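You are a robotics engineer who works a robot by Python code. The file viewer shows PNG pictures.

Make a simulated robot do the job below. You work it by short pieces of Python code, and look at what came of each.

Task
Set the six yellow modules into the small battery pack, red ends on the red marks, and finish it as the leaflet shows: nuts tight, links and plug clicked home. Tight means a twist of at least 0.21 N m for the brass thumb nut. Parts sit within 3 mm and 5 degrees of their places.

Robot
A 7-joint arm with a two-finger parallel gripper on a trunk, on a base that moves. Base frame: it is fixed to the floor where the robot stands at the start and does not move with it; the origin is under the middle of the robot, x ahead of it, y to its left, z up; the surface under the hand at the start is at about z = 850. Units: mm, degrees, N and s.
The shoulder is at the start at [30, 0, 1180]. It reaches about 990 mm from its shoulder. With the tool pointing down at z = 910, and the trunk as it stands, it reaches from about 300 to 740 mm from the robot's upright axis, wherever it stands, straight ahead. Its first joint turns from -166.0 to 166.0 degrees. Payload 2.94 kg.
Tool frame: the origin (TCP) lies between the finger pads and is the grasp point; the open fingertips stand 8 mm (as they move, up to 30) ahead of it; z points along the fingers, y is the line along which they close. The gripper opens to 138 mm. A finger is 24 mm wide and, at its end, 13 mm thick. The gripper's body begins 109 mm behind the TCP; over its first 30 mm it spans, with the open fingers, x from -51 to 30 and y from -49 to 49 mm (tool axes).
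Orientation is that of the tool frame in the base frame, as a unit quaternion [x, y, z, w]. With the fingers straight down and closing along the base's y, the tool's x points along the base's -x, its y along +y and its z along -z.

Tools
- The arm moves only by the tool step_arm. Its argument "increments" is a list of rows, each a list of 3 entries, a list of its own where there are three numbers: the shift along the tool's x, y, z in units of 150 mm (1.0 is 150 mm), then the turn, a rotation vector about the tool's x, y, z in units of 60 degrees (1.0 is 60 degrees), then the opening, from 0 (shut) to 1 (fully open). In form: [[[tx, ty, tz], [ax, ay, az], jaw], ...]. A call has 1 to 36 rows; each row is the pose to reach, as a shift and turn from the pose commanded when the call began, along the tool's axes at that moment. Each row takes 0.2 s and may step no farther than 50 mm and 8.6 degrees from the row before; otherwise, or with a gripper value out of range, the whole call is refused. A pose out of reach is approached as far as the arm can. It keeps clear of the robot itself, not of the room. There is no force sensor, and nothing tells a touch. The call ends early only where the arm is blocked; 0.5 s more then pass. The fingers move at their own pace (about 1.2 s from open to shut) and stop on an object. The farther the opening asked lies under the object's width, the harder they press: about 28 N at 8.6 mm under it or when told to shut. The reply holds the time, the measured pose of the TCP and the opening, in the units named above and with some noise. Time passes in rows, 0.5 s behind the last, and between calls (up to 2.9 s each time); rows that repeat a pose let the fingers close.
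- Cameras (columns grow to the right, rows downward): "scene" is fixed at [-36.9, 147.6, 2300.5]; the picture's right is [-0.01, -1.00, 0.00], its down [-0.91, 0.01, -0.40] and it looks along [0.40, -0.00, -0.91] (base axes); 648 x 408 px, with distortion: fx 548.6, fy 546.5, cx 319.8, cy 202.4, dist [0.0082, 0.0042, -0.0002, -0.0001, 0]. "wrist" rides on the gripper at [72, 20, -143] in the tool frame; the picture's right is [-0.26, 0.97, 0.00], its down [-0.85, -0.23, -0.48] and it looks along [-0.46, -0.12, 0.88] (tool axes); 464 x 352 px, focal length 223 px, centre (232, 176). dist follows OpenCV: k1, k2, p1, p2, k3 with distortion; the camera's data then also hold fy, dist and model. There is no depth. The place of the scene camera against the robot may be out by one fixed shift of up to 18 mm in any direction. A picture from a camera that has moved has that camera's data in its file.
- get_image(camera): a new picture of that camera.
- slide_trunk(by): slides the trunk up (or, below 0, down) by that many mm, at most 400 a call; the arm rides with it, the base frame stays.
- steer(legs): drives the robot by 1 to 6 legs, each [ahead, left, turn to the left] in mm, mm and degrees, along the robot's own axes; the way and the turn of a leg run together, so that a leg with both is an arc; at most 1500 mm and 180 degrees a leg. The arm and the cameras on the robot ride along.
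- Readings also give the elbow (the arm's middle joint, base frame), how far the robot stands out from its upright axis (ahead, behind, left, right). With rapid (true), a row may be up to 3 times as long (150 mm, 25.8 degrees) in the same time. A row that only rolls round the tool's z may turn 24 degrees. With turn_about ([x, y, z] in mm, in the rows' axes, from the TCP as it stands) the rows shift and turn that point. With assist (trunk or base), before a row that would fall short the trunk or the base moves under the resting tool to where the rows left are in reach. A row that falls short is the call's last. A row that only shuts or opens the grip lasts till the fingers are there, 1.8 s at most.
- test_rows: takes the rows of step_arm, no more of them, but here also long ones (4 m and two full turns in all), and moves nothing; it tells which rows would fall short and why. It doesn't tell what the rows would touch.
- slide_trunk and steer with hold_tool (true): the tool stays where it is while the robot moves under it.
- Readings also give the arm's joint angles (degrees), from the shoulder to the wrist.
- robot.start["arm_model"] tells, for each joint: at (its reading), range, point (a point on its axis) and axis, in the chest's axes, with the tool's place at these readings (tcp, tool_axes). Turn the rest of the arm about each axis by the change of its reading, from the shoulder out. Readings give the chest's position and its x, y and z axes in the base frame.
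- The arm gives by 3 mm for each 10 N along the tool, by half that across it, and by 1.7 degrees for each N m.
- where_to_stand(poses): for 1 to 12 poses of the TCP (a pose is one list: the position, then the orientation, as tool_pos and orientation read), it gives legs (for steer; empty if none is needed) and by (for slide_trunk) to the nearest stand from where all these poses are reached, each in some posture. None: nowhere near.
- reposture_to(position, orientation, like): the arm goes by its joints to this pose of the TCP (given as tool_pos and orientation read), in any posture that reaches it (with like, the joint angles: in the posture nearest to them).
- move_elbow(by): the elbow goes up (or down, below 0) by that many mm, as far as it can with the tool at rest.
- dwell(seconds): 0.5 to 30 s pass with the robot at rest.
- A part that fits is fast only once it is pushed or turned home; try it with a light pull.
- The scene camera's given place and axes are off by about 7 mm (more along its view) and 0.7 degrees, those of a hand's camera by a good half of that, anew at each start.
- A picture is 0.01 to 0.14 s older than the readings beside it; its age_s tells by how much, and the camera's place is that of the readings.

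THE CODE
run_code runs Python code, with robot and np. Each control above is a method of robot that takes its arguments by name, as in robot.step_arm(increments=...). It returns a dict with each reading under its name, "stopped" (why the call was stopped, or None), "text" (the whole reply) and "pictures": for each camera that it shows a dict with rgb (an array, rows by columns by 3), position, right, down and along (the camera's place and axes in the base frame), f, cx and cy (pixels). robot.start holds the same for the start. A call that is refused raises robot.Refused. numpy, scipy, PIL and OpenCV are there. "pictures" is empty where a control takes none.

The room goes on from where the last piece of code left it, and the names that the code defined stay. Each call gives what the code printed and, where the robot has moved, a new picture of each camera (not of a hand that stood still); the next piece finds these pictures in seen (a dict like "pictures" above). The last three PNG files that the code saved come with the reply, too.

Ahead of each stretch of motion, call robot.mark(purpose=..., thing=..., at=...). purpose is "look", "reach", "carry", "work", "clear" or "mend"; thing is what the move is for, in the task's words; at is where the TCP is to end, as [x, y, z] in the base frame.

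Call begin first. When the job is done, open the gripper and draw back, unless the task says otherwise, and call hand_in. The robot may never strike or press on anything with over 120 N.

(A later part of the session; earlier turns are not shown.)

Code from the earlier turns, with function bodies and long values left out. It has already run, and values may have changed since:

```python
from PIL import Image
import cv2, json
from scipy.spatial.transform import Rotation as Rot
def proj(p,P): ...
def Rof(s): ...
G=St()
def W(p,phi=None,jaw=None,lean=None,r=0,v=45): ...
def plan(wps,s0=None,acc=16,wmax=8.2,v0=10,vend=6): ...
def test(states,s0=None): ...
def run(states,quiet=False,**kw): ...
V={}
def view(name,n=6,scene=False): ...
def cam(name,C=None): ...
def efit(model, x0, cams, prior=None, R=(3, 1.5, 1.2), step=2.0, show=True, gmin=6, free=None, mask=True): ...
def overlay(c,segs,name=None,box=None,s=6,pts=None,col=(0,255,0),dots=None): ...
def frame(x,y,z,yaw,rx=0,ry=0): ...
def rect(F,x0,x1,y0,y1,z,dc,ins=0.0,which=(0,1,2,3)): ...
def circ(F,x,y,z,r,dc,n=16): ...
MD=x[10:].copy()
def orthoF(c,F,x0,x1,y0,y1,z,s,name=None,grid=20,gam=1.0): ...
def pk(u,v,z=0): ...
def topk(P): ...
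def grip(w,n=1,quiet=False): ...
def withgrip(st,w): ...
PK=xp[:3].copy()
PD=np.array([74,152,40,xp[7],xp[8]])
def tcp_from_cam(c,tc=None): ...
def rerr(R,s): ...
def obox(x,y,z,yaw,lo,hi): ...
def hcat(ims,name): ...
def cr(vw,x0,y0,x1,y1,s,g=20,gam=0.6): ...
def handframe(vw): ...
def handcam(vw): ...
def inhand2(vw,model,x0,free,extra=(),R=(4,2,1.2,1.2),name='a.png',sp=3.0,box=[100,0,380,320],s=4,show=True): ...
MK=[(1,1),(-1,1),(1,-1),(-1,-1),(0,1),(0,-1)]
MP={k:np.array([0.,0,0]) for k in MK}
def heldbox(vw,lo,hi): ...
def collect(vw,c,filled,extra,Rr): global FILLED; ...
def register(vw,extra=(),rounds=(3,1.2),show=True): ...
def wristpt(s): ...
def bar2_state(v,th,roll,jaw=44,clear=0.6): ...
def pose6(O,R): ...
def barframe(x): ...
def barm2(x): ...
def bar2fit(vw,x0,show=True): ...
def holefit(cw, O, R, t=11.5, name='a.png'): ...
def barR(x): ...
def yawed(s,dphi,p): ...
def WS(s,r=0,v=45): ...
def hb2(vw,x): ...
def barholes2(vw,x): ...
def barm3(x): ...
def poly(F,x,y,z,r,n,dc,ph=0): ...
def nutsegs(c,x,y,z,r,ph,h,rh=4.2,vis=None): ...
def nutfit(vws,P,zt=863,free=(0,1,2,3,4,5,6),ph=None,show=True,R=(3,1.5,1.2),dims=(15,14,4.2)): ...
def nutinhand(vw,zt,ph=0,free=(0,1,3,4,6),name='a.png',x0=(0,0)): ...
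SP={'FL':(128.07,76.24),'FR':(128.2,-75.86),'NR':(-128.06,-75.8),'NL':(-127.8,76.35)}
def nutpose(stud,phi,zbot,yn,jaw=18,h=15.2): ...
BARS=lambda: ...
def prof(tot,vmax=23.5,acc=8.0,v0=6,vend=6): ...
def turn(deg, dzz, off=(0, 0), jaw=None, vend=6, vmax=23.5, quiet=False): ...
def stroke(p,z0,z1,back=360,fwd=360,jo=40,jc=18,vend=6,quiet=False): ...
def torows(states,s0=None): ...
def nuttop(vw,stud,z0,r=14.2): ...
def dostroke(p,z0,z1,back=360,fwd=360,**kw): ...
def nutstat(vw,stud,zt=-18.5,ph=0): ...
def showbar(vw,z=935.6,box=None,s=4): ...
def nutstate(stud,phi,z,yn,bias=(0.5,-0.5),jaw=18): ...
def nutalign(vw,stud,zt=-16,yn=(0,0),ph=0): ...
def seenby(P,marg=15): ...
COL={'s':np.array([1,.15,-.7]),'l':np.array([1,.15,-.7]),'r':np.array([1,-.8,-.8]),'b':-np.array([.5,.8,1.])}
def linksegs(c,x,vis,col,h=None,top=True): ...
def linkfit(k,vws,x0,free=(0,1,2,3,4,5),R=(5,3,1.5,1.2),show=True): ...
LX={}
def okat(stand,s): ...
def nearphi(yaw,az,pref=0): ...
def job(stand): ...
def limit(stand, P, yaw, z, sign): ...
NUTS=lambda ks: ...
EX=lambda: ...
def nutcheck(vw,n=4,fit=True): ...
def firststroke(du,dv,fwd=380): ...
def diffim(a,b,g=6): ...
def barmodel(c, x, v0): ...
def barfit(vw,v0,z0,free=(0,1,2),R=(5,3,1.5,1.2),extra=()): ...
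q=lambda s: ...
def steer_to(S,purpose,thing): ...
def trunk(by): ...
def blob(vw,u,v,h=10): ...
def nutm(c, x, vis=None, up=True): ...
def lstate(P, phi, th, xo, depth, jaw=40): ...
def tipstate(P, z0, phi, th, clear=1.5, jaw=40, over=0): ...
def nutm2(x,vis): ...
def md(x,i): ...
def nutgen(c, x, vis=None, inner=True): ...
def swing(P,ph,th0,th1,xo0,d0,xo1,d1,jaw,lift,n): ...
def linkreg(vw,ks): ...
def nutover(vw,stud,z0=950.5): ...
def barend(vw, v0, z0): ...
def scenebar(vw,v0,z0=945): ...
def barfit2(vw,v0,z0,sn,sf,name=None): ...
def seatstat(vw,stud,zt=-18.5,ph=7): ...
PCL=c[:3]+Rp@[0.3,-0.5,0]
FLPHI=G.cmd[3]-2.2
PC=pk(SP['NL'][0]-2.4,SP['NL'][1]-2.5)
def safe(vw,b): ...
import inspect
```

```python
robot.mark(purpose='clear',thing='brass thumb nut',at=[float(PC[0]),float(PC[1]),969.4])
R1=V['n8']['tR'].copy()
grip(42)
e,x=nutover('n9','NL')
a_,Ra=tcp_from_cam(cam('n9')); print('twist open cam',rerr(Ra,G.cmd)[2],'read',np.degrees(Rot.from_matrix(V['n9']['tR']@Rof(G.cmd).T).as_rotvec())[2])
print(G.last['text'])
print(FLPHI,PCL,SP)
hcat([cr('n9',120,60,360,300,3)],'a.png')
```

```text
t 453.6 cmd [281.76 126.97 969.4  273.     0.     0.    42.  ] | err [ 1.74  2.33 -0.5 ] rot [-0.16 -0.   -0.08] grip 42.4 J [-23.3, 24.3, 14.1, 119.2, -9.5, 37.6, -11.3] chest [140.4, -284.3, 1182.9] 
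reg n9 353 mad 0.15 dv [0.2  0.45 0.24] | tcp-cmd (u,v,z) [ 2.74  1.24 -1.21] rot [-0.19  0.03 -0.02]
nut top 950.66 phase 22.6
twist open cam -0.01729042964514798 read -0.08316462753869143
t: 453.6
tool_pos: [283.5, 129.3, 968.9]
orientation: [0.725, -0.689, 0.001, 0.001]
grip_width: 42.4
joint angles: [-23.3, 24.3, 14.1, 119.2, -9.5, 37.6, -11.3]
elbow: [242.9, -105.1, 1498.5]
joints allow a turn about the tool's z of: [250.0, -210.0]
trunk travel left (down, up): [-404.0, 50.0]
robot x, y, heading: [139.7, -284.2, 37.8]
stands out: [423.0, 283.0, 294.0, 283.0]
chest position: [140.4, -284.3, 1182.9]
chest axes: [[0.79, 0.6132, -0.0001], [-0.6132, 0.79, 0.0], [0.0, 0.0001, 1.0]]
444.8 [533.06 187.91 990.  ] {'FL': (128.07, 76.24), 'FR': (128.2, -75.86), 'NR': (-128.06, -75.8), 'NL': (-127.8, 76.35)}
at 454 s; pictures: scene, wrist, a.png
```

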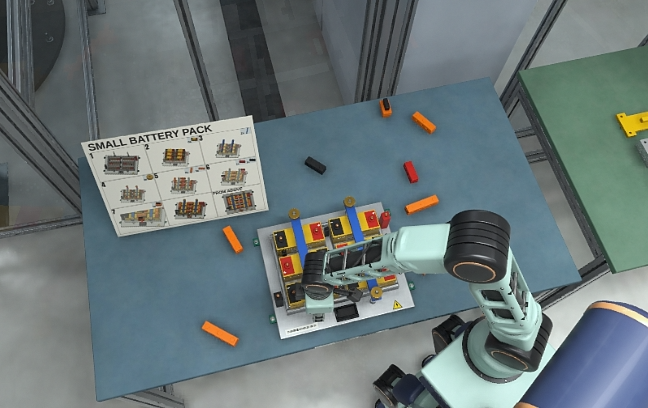

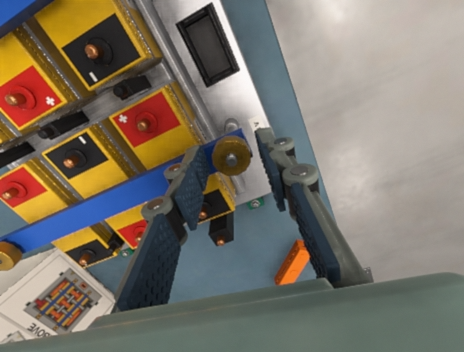

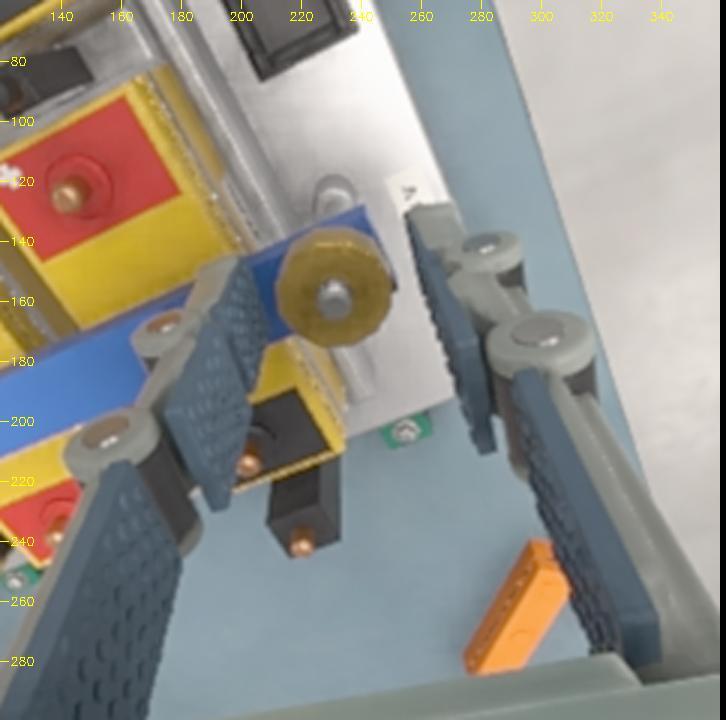

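```python
G.nuts=['FL','FR','NR','NL']
tgt=pk(128.07-2.4,76.24-1.6,993)
robot.mark(purpose='reach',thing='brass thumb nut',at=[float(tgt[0]),float(tgt[1]),970.0])
c=G.cmd.copy()
st=plan([W([c[0],c[1],1002],r=10),W([tgt[0],tgt[1],1002],309.8,r=8),W(tgt)])
test(st); run(st)
e,x=nutover('n10','FL',952)
hcat([cr('n10',120,60,360,300,3)],'a.png')
```

```text
9 rows: every row is in reach
t 455.9 cmd [530.82 185.64 993.   309.8    0.     0.    42.  ] | err [ 1.38  1.66 -0.6 ] rot [-0.06  0.15  0.15] grip 42.4 J [-1.2, 44.5, 19.0, 79.3, -15.5, 58.9, -69.0] chest [140.1, -284.3, 1182.9] 
reg n10 359 mad 0.11 dv [ 0.19  0.27 -1.16] | tcp-cmd (u,v,z) [ 2.37  0.42 -1.93] rot [-0.04 -0.05  0.23]
nut top 950.67 phase 16.2
at 456 s; pictures: scene, wrist, a.png
```

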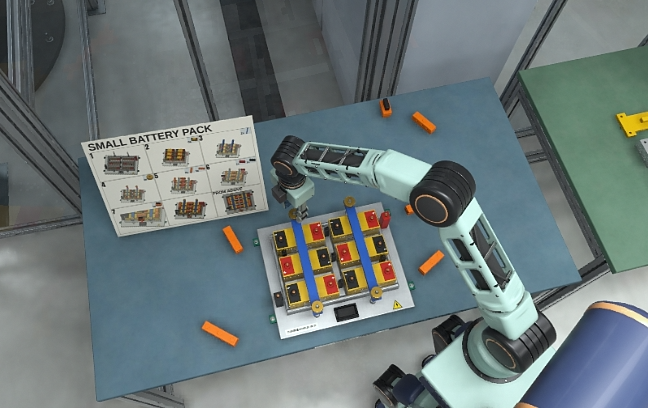

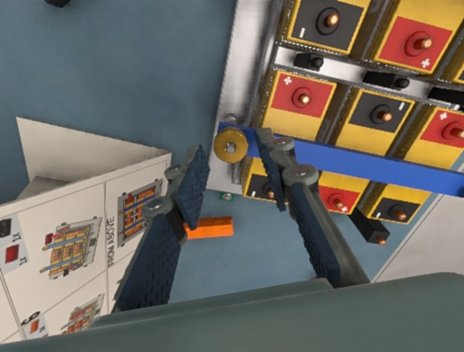

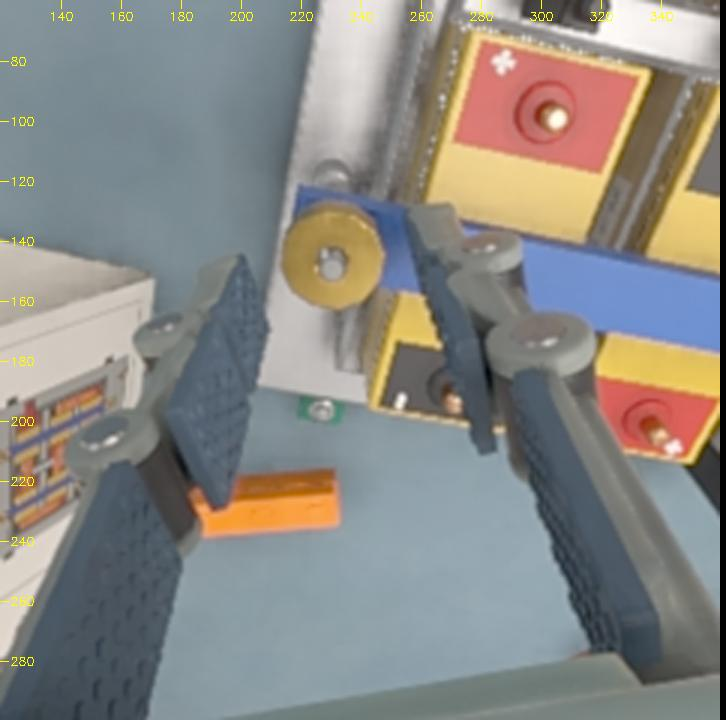

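```python
PC=pk(128.07-2.4,76.24-0.9,971.0)
robot.mark(purpose='reach',thing='brass thumb nut',at=[float(q) for q in PC])
run(withgrip(plan([W(PC,v=14)]),18))
view('n11',6); register('n11',EX()+[heldbox('n11',[-19,-16,-33],[16,16,-12])])
if G.last['grip_width']<29:
    robot.mark(purpose='work',thing='brass thumb nut',at=[float(q) for q in PC])
    turn(90,-0.3,vmax=16,vend=3)
    tw=seatstat('n12','FL')
hcat([cr('n12' if 'n12' in V else 'n11',120,60,360,300,3)],'a.png')
```

```text
t 457.3 cmd [530.66 186.33 971.   309.8    0.     0.    18.  ] | err [ 2.84  0.87 -0.6 ] rot [-0.05 -0.1   0.04] grip 27.7 J [-1.5, 46.2, 18.5, 80.1, -16.1, 56.3, -68.5] chest [140.6, -284.2, 1182.9] 
reg n11 324 mad 0.13 dv [ 0.95 -0.39 -1.02] | tcp-cmd (u,v,z) [ 3.08 -0.4  -2.16] rot [-0.09 -0.13  0.11]
t 459.1 cmd [530.66 186.33 970.7  219.8    0.     0.    18.  ] | err [ 0.54  2.07 -2.2 ] rot [-0.29  0.14  0.19] grip 27.7 J [-14.5, 45.2, -1.9, 79.7, 1.4, 55.4, 10.2] chest [140.6, -284.5, 1182.9] 
efit [ -1.86   0.33 -18.5   14.73   9.01  15.     4.  ] sd [0.07 0.12 0.06 2.04] n [23] mad [0.08]
phi 220 twist cam 0.20 read 0.19 | err [ 1.56  0.22 -2.36] | top 952.49 rel.phase -10.4 grip 27.7
at 459 s; pictures: scene, wrist, a.png
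```

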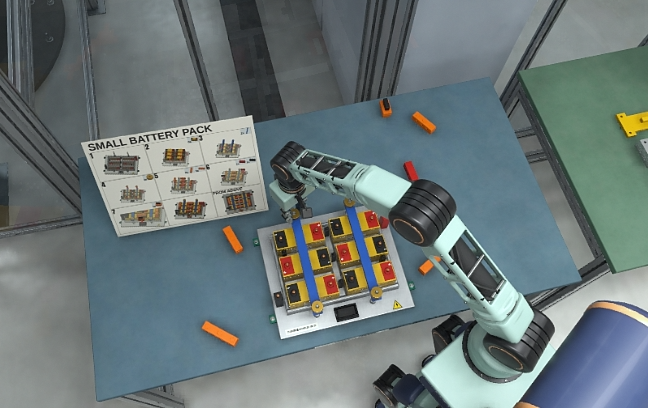

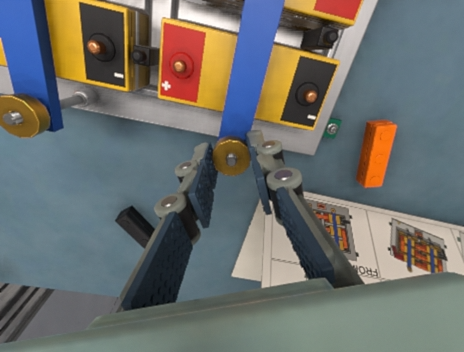

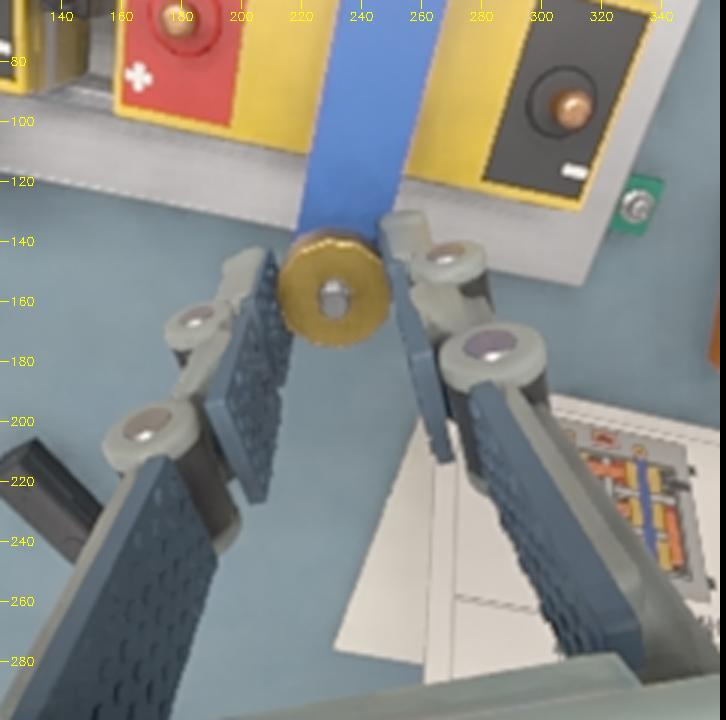

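```python
turn(78,0,vmax=14,vend=3)
tw=seatstat('n13','FL'); print(G.last['text'].split('\n')[6])
hcat([cr('n13',120,60,360,300,3)],'a.png')
```

```text
t 461.3 cmd [530.66 186.33 970.7  141.8    0.     0.    18.  ] | err [ 1.04  2.57 -1.8 ] rot [-0.03  0.25 -0.34] grip 29.7 J [-25.3, 46.6, -19.2, 79.8, 16.8, 56.6, 78.6] chest [140.6, -284.1, 1182.9] 
efit [ -2.01   0.13 -18.5   14.56   0.34  15.     4.  ] sd [0.08 0.1  0.07 2.08] n [26] mad [0.18]
phi 142 twist cam -0.14 read -0.34 | err [ 1.72  2.03 -2.11] | top 952.12 rel.phase -1.5 grip 29.7
joints allow a turn about the tool's z of: [110.0, -290.0]
at 461 s; pictures: scene, wrist, a.png
```

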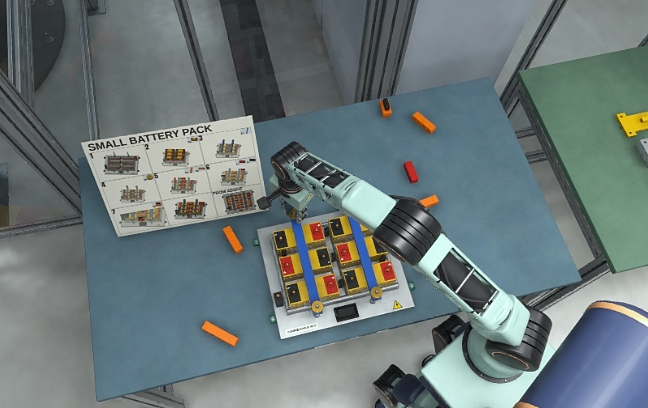

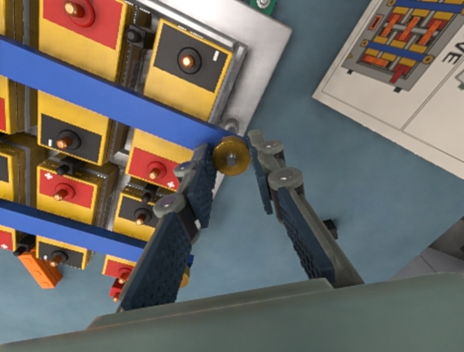

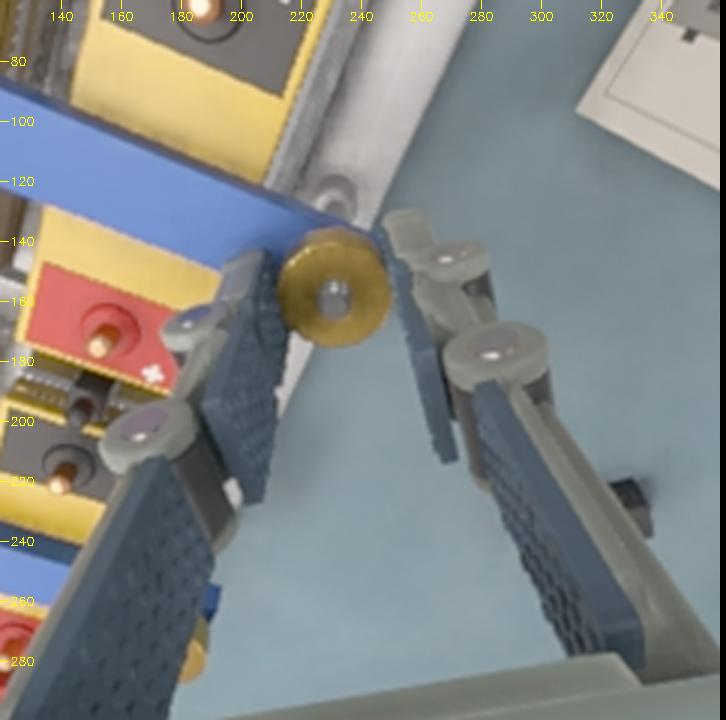

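```python
turn(25,0,vmax=6,vend=2.5)
tw=seatstat('n14','FL'); print(G.last['text'].split('\n')[6])
hcat([cr('n14',120,60,360,300,3)],'a.png')
```

```text
t 462.7 cmd [530.66 186.33 970.7  116.8    0.     0.    18.  ] | err [ 0.04  3.67 -2.  ] rot [ 0.26 -0.02  0.53] grip 29.6 J [-28.7, 47.3, -24.5, 80.1, 21.4, 57.0, 100.0] chest [140.8, -282.7, 1183.7] 
efit [ -1.08   0.03 -18.5   16.34  11.98  15.     4.  ] sd [0.09 0.13 0.08 2.07] n [27] mad [0.21]
phi 117 twist cam 0.71 read 0.53 | err [ 1.87  3.51 -2.04] | top 951.63 rel.phase -11.0 grip 29.6
joints allow a turn about the tool's z of: [90.0, -320.0]
at 463 s; pictures: scene, wrist, a.png
```

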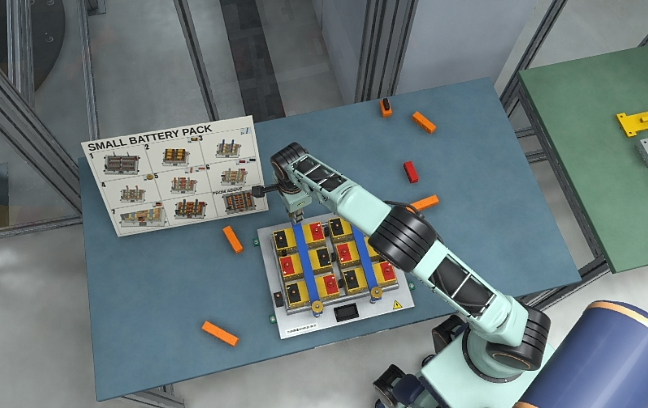

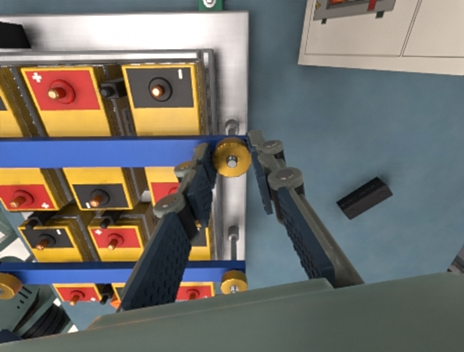

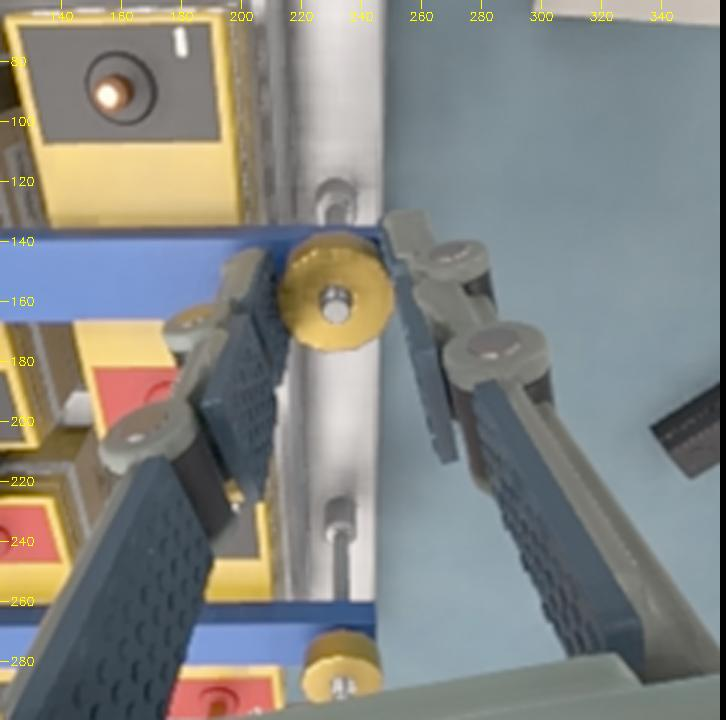

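```python
robot.mark(purpose='clear',thing='brass thumb nut',at=[float(q) for q in G.cmd[:3]])
grip(42)
e,x=nutover('n15','FL',951.5)
a_,Ra=tcp_from_cam(cam('n15')); print('twist open cam',rerr(Ra,G.cmd)[2],'read',np.degrees(Rot.from_matrix(V['n15']['tR']@Rof(G.cmd).T).as_rotvec())[2])
print(G.last['text'])
print(LX)
hcat([cr('n15',0,0,464,352,2)],'a.png')
```

```text
t 464.0 cmd [530.66 186.33 970.7  116.8    0.     0.    42.  ] | err [ 1.44  1.07 -0.9 ] rot [-0.2   0.12 -0.14] grip 42.5 J [-28.7, 47.4, -24.8, 80.0, 21.4, 57.3, 100.6] chest [140.5, -285.1, 1182.4] 
reg n15 369 mad 0.18 dv [0.25 0.09 0.39] | tcp-cmd (u,v,z) [ 1.42  1.42 -1.54] rot [-0.13  0.06 -0.05]
nut top 951.66 phase 14.5
twist open cam -0.047843304609942315 read -0.14263685799783654
t: 464.0
tool_pos: [532.1, 187.4, 969.8]
orientation: [0.525, 0.851, -0.002, 0.0]
grip_width: 42.5
joint angles: [-28.7, 47.4, -24.8, 80.0, 21.4, 57.3, 100.6]
elbow: [293.5, -7.6, 1405.6]
joints allow a turn about the tool's z of: [90.0, -320.0]
trunk travel left (down, up): [-404.0, 50.0]
robot x, y, heading: [139.7, -284.2, 37.8]
stands out: [654.0, 283.0, 283.0, 283.0]
chest position: [140.5, -285.1, 1182.4]
chest axes: [[0.79, 0.6132, 0.0], [-0.6132, 0.79, 0.0], [0.0, 0.0, 1.0]]
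{'s1': array([ 494.28,  357.99,  869.01, -149.44,   38.81,   10.88]), 's2': array([ 423.48, -182.88,  870.42,  -48.86,   38.33,   10.64]), 's3': array([ 871.58, -203.52,  869.2 , -136.55,   38.5 ,   10.75]), 'l1': array([ 236.22,  378.44,  869.59, -118.34,   47.4 ,   10.87]), 'l2': array([ 596.51, -173.48,  868.83,  -68.26,   47.58,   11.23]), 'red': array([ 701.89, -150.91,  869.33, -163.87,   30.41,   10.49]), 'blk': array([ 725.45,  127.99,  868.95, -124.97,   30.59,   10.06])}
at 464 s; pictures: scene, wrist, a.png
```

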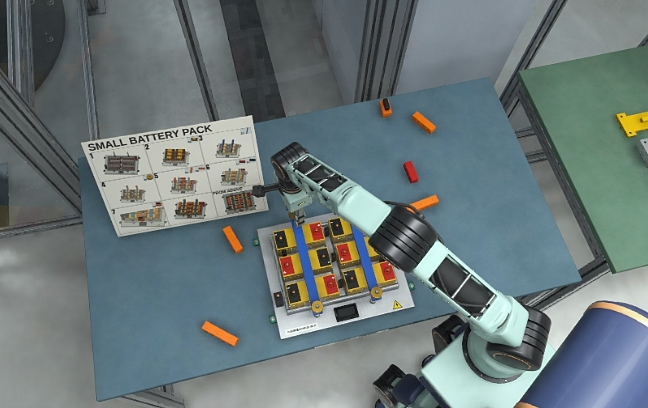

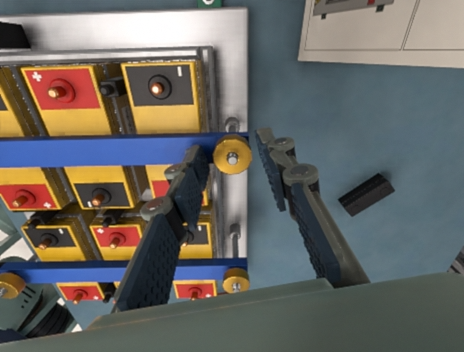

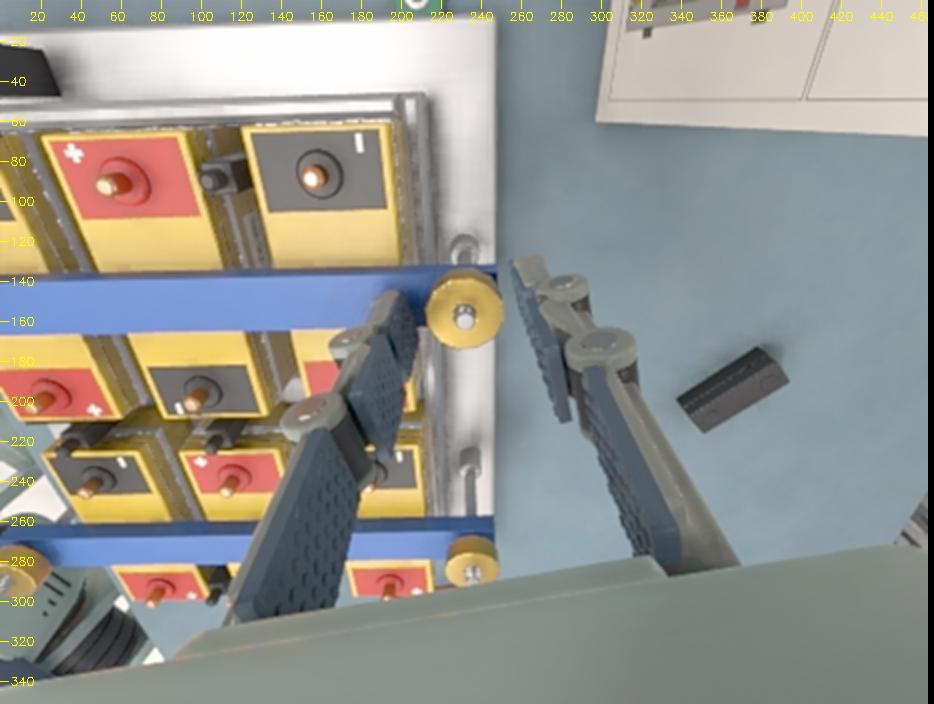

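```python
L=LX['s1']; OFF=np.array([1.2,1.5,-1.0])
tg=np.r_[L[:2],925]-OFF
robot.mark(purpose='reach',thing='short orange link',at=[float(L[0]),float(L[1]),883.0])
c=G.cmd.copy()
st=plan([W([c[0],c[1],1004],r=14),W([tg[0],tg[1],995],205,44,r=45),W(tg,210.6,44)])
r=test(st)
if 'every row' in r['text']:
    run(st)
    view('k1',6,True)
    x=linkfit('s1',['k1'],L,free=(0,1,3)); hcat(G.ims,'a.png')
    a_,Ra=tcp_from_cam(cam('k1')); print('link-tcp',x[:3]-a_,'tcp-cmd',a_-G.cmd[:3],'yaw',x[3]+360,rerr(Ra,G.cmd))
```

```text
15 rows: every row is in reach
t 467.8 cmd [493.08 356.49 926.   210.6    0.     0.    44.  ] | err [2.62 3.01 0.6 ] rot [-0.14  0.08 -0.11] grip 43.4 J [-25.7, 76.5, -6.2, 25.1, 6.1, 78.7, 30.3] chest [140.5, -285.1, 1182.4] 
efit [ 493.86  357.85  869.01 -149.12   38.81   10.88] sd [0.05 0.04 0.1 ] n [158] mad [0.25]
link-tcp [ -0.9    0.39 -56.14] tcp-cmd [ 1.68  0.97 -0.85] yaw 210.8810211780037 [-0.16  0.07  0.03]
at 468 s; pictures: scene, wrist, a.png
```

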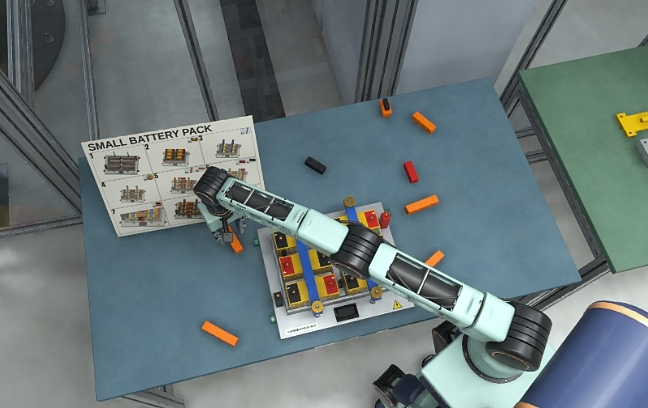

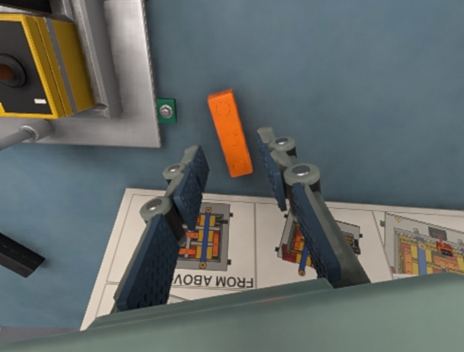

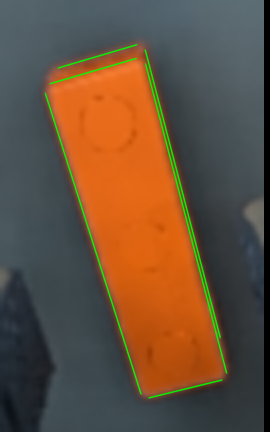

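```python
c=G.cmd.copy()
tg=np.r_[c[0]-0.8,c[1]+0.3,884.0]
st=withgrip(plan([W(tg,210.85,34,v=20)]),11)
r=test(st)
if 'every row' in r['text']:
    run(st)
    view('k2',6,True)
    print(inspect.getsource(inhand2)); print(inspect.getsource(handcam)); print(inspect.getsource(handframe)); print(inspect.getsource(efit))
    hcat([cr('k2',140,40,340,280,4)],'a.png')
```

```text
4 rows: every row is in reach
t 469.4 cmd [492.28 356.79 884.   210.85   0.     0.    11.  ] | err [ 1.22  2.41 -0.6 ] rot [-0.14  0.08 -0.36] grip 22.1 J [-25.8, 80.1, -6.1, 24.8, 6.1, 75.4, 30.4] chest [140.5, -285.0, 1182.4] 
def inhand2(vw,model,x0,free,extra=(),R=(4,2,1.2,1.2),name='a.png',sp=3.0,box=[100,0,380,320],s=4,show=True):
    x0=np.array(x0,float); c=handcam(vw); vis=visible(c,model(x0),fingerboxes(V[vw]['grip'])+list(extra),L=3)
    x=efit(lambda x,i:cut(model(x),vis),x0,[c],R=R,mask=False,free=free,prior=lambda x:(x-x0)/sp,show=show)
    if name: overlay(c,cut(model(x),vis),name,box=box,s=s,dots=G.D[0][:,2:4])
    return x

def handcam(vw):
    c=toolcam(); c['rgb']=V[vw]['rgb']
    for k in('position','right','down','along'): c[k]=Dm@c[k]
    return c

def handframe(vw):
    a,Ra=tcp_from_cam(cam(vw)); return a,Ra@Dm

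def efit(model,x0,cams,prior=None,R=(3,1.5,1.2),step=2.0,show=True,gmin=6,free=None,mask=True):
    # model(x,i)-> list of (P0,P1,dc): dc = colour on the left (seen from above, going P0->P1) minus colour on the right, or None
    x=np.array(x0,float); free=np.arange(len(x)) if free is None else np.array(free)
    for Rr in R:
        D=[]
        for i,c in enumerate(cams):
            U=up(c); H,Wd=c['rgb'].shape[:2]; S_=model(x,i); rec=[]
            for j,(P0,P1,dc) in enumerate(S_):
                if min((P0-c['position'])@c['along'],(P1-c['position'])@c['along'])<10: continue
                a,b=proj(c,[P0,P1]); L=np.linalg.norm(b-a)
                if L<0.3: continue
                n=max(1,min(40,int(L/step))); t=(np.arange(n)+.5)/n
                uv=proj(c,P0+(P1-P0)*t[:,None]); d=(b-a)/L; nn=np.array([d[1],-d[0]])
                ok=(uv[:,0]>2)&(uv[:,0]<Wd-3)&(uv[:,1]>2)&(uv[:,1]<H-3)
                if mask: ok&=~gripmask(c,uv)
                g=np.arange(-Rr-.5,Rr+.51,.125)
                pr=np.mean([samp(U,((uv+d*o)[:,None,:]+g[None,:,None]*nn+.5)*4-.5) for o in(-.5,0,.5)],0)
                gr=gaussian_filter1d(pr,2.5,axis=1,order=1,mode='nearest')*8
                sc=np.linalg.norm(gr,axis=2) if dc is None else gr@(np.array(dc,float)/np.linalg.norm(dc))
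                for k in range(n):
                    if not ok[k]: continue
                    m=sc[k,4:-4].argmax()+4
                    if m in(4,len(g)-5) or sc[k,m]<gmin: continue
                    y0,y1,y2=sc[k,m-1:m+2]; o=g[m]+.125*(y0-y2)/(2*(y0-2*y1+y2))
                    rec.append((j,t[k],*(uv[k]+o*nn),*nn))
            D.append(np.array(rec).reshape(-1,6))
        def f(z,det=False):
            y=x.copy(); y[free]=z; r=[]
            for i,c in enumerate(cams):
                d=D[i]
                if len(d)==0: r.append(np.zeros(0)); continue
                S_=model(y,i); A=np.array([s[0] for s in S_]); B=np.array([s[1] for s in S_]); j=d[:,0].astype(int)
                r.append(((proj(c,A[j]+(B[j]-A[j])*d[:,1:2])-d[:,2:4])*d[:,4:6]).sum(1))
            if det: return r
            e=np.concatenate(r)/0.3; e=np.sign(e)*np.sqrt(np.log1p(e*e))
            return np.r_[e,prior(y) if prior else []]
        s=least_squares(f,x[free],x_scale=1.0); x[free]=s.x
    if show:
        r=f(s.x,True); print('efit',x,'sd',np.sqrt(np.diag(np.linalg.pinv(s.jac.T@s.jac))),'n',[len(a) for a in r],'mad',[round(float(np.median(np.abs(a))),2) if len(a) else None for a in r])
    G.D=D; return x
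at 469 s; pictures: scene, wrist, a.png
```

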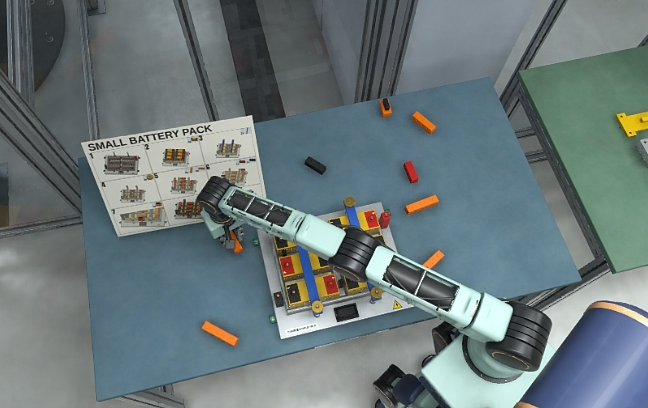

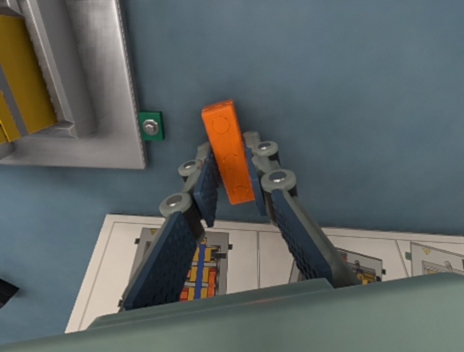

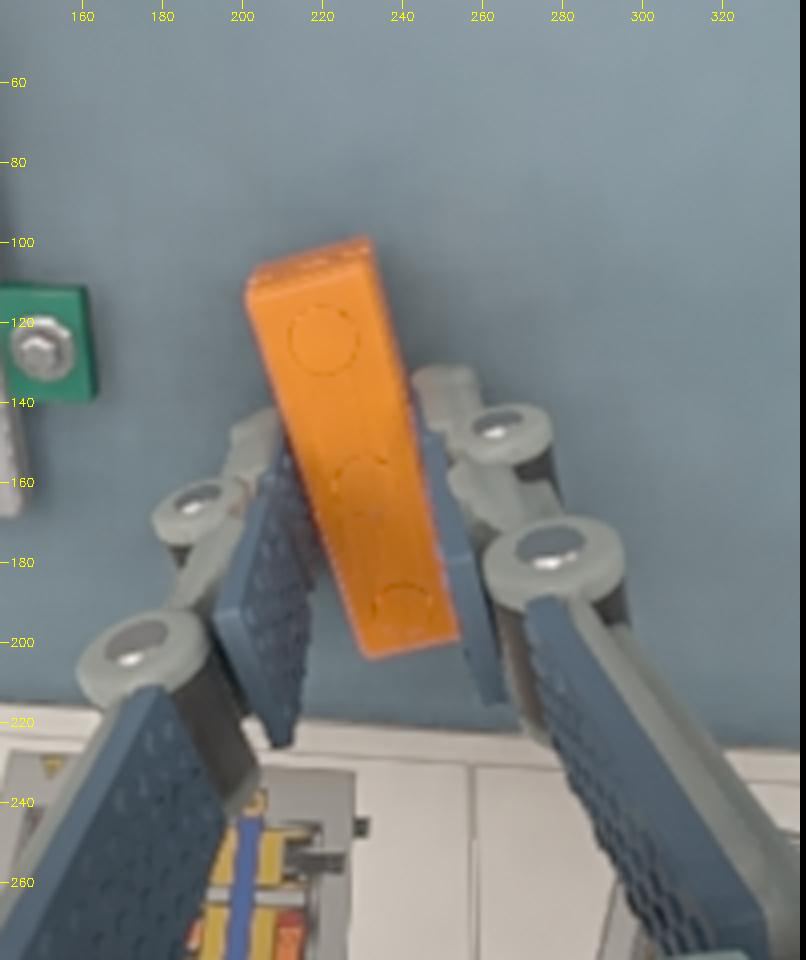

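```python
HL={'s':38.5,'l':47.5,'r':30.5,'b':30.5}
def lmodel(x,col,h=20.5,bottom=True):
    # x: cx,cy,ztop,yaw,hx,hy,pitch
    F=frame(x[0],x[1],x[2],x[3],0,x[6])
    s=rect(F,-x[4],x[4],-x[5],x[5],0,col,ins=1.5,which=(0,2,3))
    s+=rect(F,-x[4],x[4],-x[5],x[5],0,np.array([1,1,1.]),ins=2,which=(1,))
    if bottom: s+=rect(F,-x[4],x[4],-x[5],x[5],-h,col,ins=2,which=(1,))
    return s
def linkhand(vw,k,zt=-14.2,free=(0,1,2,3),x0=None,name='a.png',col=None,sp=None):
    x0=np.array([0,0,zt,0,HL[k[0]],11,0] if x0 is None else x0,float)
    return inhand2(vw,lambda x:lmodel(x,COL[k[0]] if col is None else col),x0,free,name=name,box=[160,60,300,240],s=6,sp=np.array([2,1,1,1,1,1,1.]) if sp is None else sp)
x=linkhand('k2','s1',free=(0,1,3,4,5))
x=linkhand('k2','s1',free=(0,1,2,3))
print(COL); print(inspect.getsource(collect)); print(type(MK),len(MK)); print(MD,MP if 'MP' in globals() else None,PD)
print([k for k in V])
```

```text
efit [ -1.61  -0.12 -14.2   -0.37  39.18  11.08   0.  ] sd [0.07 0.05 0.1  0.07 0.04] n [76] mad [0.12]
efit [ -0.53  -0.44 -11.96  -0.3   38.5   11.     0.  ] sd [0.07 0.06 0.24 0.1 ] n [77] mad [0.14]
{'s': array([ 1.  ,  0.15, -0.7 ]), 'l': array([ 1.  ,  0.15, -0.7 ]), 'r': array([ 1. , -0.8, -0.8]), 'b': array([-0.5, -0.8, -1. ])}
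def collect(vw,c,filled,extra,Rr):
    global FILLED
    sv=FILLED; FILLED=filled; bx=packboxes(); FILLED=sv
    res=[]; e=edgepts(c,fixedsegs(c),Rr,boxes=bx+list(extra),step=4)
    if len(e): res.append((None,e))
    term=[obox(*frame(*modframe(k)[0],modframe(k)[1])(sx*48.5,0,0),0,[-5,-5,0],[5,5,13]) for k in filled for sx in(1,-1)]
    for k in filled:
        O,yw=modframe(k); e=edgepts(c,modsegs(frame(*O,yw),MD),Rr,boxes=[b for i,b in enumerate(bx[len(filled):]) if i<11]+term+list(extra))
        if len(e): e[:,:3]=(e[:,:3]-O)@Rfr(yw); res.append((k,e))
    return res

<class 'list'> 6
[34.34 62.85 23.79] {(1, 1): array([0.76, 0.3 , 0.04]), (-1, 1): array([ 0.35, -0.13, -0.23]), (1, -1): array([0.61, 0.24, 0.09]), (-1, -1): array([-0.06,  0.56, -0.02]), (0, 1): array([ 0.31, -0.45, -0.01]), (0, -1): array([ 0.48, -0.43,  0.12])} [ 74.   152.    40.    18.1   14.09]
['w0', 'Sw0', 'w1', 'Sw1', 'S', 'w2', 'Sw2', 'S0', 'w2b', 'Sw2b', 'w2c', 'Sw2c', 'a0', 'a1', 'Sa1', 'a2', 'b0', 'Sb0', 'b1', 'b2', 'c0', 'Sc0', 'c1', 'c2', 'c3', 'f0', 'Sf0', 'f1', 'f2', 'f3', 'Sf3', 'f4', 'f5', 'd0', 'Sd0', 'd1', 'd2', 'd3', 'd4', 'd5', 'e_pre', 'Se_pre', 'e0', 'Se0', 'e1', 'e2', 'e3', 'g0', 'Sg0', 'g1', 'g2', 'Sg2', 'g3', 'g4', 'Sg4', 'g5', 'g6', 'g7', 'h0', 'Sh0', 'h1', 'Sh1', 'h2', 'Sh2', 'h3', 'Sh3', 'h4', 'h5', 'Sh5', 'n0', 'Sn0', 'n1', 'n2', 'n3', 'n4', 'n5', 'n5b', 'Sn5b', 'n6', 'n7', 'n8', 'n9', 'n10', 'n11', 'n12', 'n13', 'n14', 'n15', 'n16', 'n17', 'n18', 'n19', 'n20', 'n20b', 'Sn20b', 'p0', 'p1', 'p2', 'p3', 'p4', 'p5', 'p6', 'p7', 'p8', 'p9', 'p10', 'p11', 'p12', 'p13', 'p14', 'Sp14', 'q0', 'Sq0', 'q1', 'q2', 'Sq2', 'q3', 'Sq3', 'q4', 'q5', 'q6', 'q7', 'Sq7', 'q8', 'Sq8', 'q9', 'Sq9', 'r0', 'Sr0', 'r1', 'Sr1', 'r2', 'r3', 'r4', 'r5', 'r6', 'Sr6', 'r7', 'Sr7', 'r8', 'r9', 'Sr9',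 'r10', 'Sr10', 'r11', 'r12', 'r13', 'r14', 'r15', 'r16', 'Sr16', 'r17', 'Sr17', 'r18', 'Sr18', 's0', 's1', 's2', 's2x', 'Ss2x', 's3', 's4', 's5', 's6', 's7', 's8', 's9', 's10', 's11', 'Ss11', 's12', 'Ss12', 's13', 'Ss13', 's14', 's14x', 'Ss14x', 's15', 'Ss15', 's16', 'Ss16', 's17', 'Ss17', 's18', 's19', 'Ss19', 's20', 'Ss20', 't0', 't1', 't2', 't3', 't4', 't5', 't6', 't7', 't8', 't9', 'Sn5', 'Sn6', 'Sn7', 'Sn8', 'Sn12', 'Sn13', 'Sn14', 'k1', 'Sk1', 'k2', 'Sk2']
at 469 s; pictures: a.png
```

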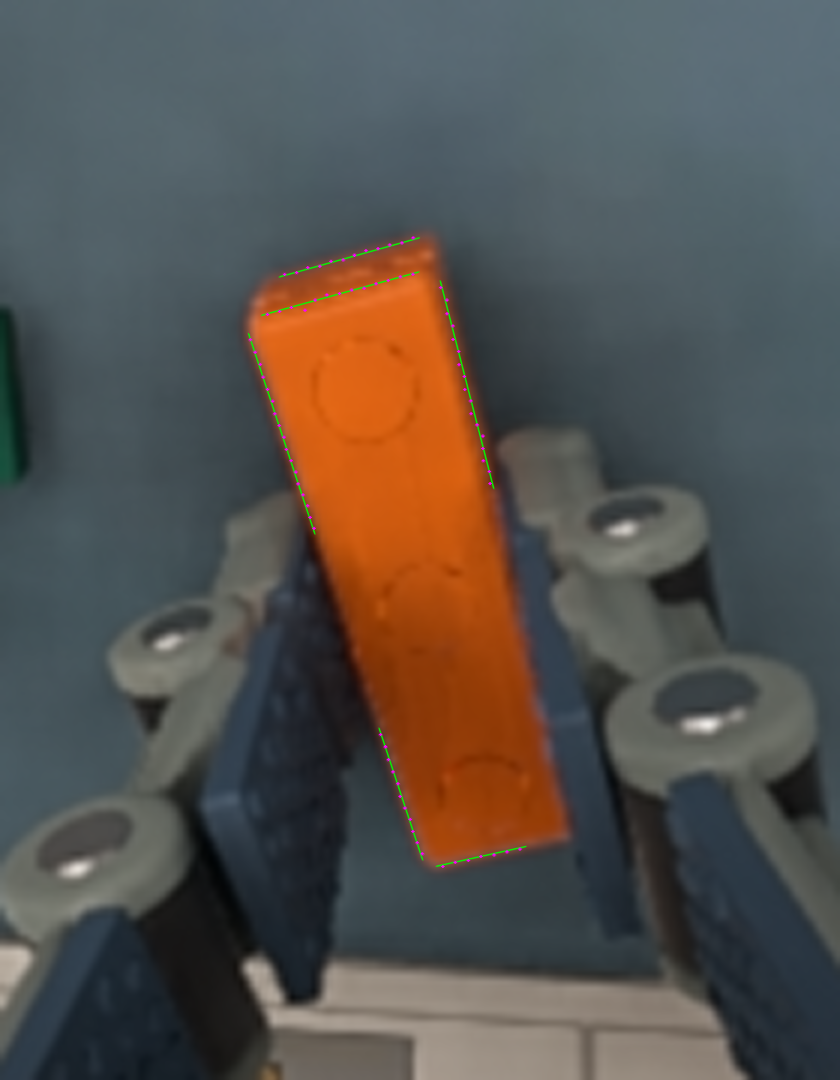

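```python
from scipy.ndimage import gaussian_filter, map_coordinates
from scipy.optimize import minimize
def ringscore(vw,cx,cy,z,r):
    c=handcam(vw); g=np.asarray(c['rgb']).astype(float)[:,:,:2].sum(2); h=gaussian_filter(g,1.6)-gaussian_filter(g,0.6)
    t=np.linspace(0,2*np.pi,60,endpoint=False); uv=proj(c,np.c_[cx+r*np.cos(t),cy+r*np.sin(t),z+0*t])
    return np.mean(np.clip(map_coordinates(h,[uv[:,1],uv[:,0]],order=3),-3,8))
for cx in (26,-1.5,-29):
    s=minimize(lambda p:-ringscore('k2',p[0],p[1],-14.2,p[2]),[cx,0,6],method='Nelder-Mead',options=dict(initial_simplex=np.array([cx,0,6])+np.r_[np.zeros((1,3)),np.eye(3)*.6])); print(s.x,s.fun)
print(register('k2',EX()+[heldbox('k2',[-42,-13,-36],[42,13,-12])]))
a_,Ra=tcp_from_cam(cam('k2')); print(a_)
hcat([orthoF(handcam('k2'),frame(0,0,0,0),-50,50,-25,25,-14.2,8,grid=10,gam=0.8)],'a.png')
```

```text
[26.29 -0.07  6.04] -5.622266983994553
[-2.28  0.    6.13] -2.418684516469748
[-29.1    1.75   4.69] -2.250305671031387
reg k2 39 mad 0.22 dv [ 0.77 -0.72  0.68] | tcp-cmd (u,v,z) [ 1.17  1.49 -1.6 ] rot [-0.19  0.05 -0.17]
[ 1.17  1.49 -1.6 ]
[493.08 358.51 882.4 ]
at 469 s; pictures: a.png
```

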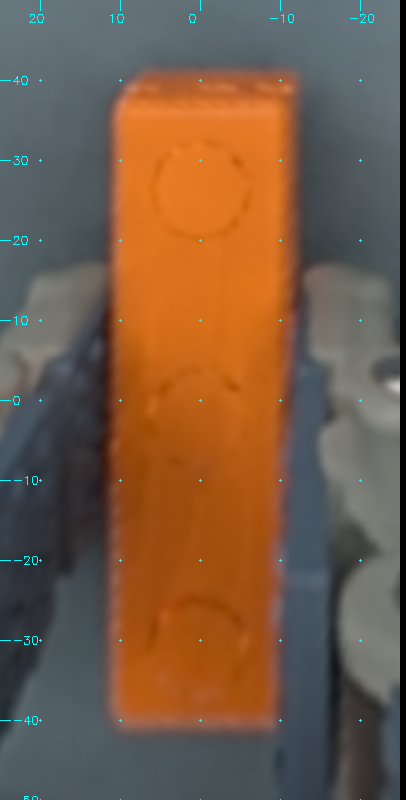

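```python
def ov(vw,P,segs,h=22,s=7,gam=0.6):
    c=dict(cam(vw)); c['rgb']=255*(np.clip(c['rgb'],0,255)/255)**gam; u=proj(c,[P])[0]; x0=int(np.clip(u[0]-h,0,464-2*h)); y0=int(np.clip(u[1]-h,0,352-2*h))
    a=overlay(c,segs,box=[x0,y0,x0+2*h,y0+2*h],s=s); cv2.putText(a,vw,(4,14),0,.5,(255,255,0),1); return a
FP=frame(PK[0],PK[1],0,PK[2])
def pinsegs(u,v,zt=935,r=3.5): return circ(FP,u,v,zt,r,None,10)
rows=[]
for (u,v),vs in [((74,0),['n10','n11','n12','n13']),((0,0),['n10','n5','n8','n13']),((-74,0),['n6','n7','n8','n9'])]:
    sg=pinsegs(u,v)+pinsegs(u,28)+pinsegs(u,-28)
    rows.append(np.hstack([ov(w,pk(u,10,932),sg,h=36,s=5) for w in vs]))
Image.fromarray(np.vstack(rows)).save('a.png')
```

```text
at 469 s; pictures: a.png
```

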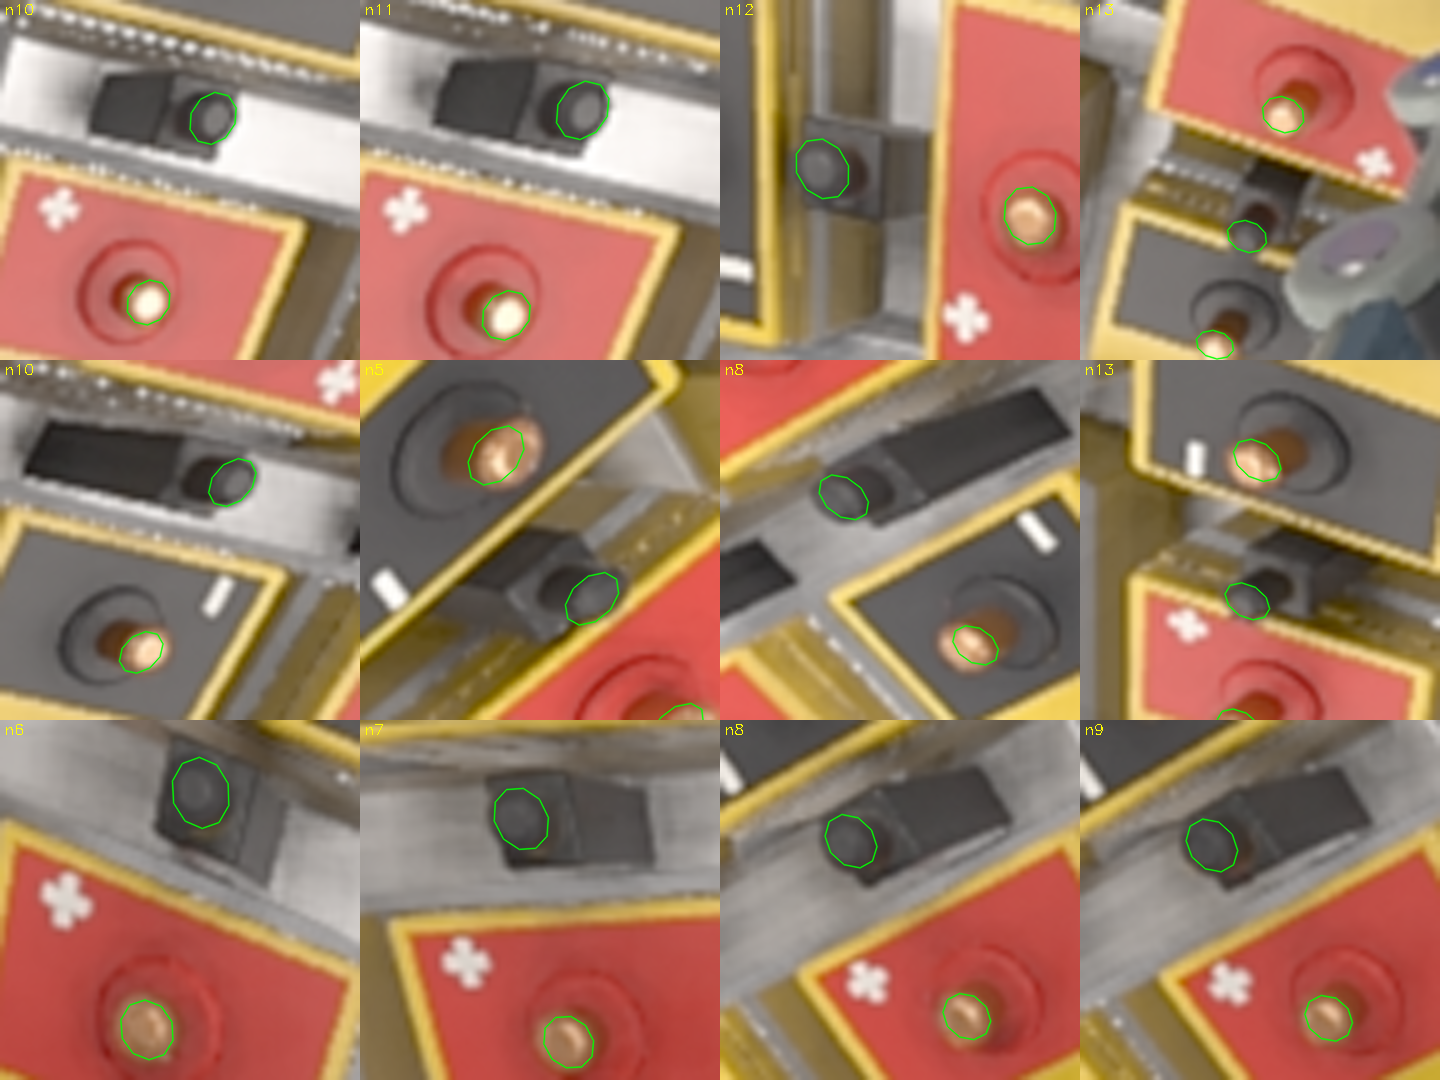

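```python
HL.update(s=39,l=48,r=31,b=31)
G.links=[]
def LBOX(): return [obox(*pk(u,v,925),PK[2]+yw,[-hl-1.5,-12.5,0],[hl+1.5,12.5,24]) for (u,v,yw,hl) in G.links]
EX=lambda:BARS()+NUTS(G.nuts)+LBOX()
def linkpose(vw,k,xh,tgt,free=(0,1,3),name='a.png',col=None):
    hl=HL[k[0]]; e=register(vw,EX()+[heldbox(vw,[-hl-4,-13,xh[2]-22],[hl+4,13,xh[2]+2])])
    x=inhand2(vw,lambda x:lmodel(x,COL[k[0]] if col is None else col),xh,free,name=name,box=[130,30,330,250],s=5,sp=np.array([1,1,1,1,1,1,1.]),R=(2,1.2,1.2))
    a,Rh=handframe(vw); out=[]
    for q in (x,xh):
        P=a+Rh@np.r_[q[0],q[1],q[2]-20.5]; yw=np.degrees(np.arctan2(Rh[1,0],Rh[0,0]))+q[3]-PK[2]
        t=topk(P); d=np.r_[t[0]-tgt[0],t[1]-tgt[1],P[2],(yw+45)%90-45]; out.append(d)
    print('link bottom du,dv,z,dyaw: refit',out[0],'| old in-hand',out[1],'grip',V[vw]['grip']); return out[0],out[1],x
XH=np.array([-1.5,-0.2,-13.4,-0.35,39,11,0])
tg=pk(74.3-2.2,-1.5-0.8,975.5)
robot.mark(purpose='carry',thing='short orange link',at=[float(q) for q in pk(74,0,960)])
c=G.cmd.copy()
st=plan([W([c[0]-3,c[1]-5,1008],r=45),W([tg[0],tg[1],1008],283.4,r=25),W(tg,v=20)])
r=test(st); print(np.round([np.r_[topk(s[:3]),s[3]] for s in st],0))
if 'every row' in r['text']:
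    run(st); view('k3',6,True)
    d,d0,x=linkpose('k3','s1',XH,(74.3,0))
```

```text
14 rows: every row is in reach
[[ 126.  249.  901.  211.]
 [ 125.  248.  934.  211.]
 [ 124.  246.  978.  211.]
 [ 119.  225. 1007.  217.]
 [ 113.  198. 1008.  225.]
 [ 108.  171. 1008.  233.]
 [ 102.  144. 1008.  241.]
 [  97.  117. 1008.  248.]
 [  91.   90. 1008.  256.]
 [  86.   64. 1008.  264.]
 [  80.   37. 1008.  272.]
 [  75.   11. 1008.  280.]
 [  72.   -2.  989.  283.]
 [  72.   -2.  975.  283.]]
t 472.7 cmd [496.05  98.58 975.5  283.4    0.     0.    11.  ] | err [ 1.55  2.22 -0.5 ] rot [-0.39 -0.13 -0.33] grip 22.1 J [-5.9, 32.9, 5.4, 101.7, -4.6, 45.9, -51.6] chest [139.5, -284.4, 1184.8] 
reg k3 360 mad 0.11 dv [ 0.3   0.33 -0.5 ] | tcp-cmd (u,v,z) [ 2.43  0.68 -1.01] rot [-0.5  -0.05 -0.22]
efit [ -1.23  -0.57 -13.4    0.39  39.    11.     0.  ] sd [0.06 0.05 0.14] n [82] mad [0.25]
link bottom du,dv,z,dyaw: refit [ -0.31  -0.69 940.58   0.49] | old in-hand [  0.05  -0.42 940.58  -0.25] grip 22.1
at 473 s; pictures: scene, wrist, a.png
```

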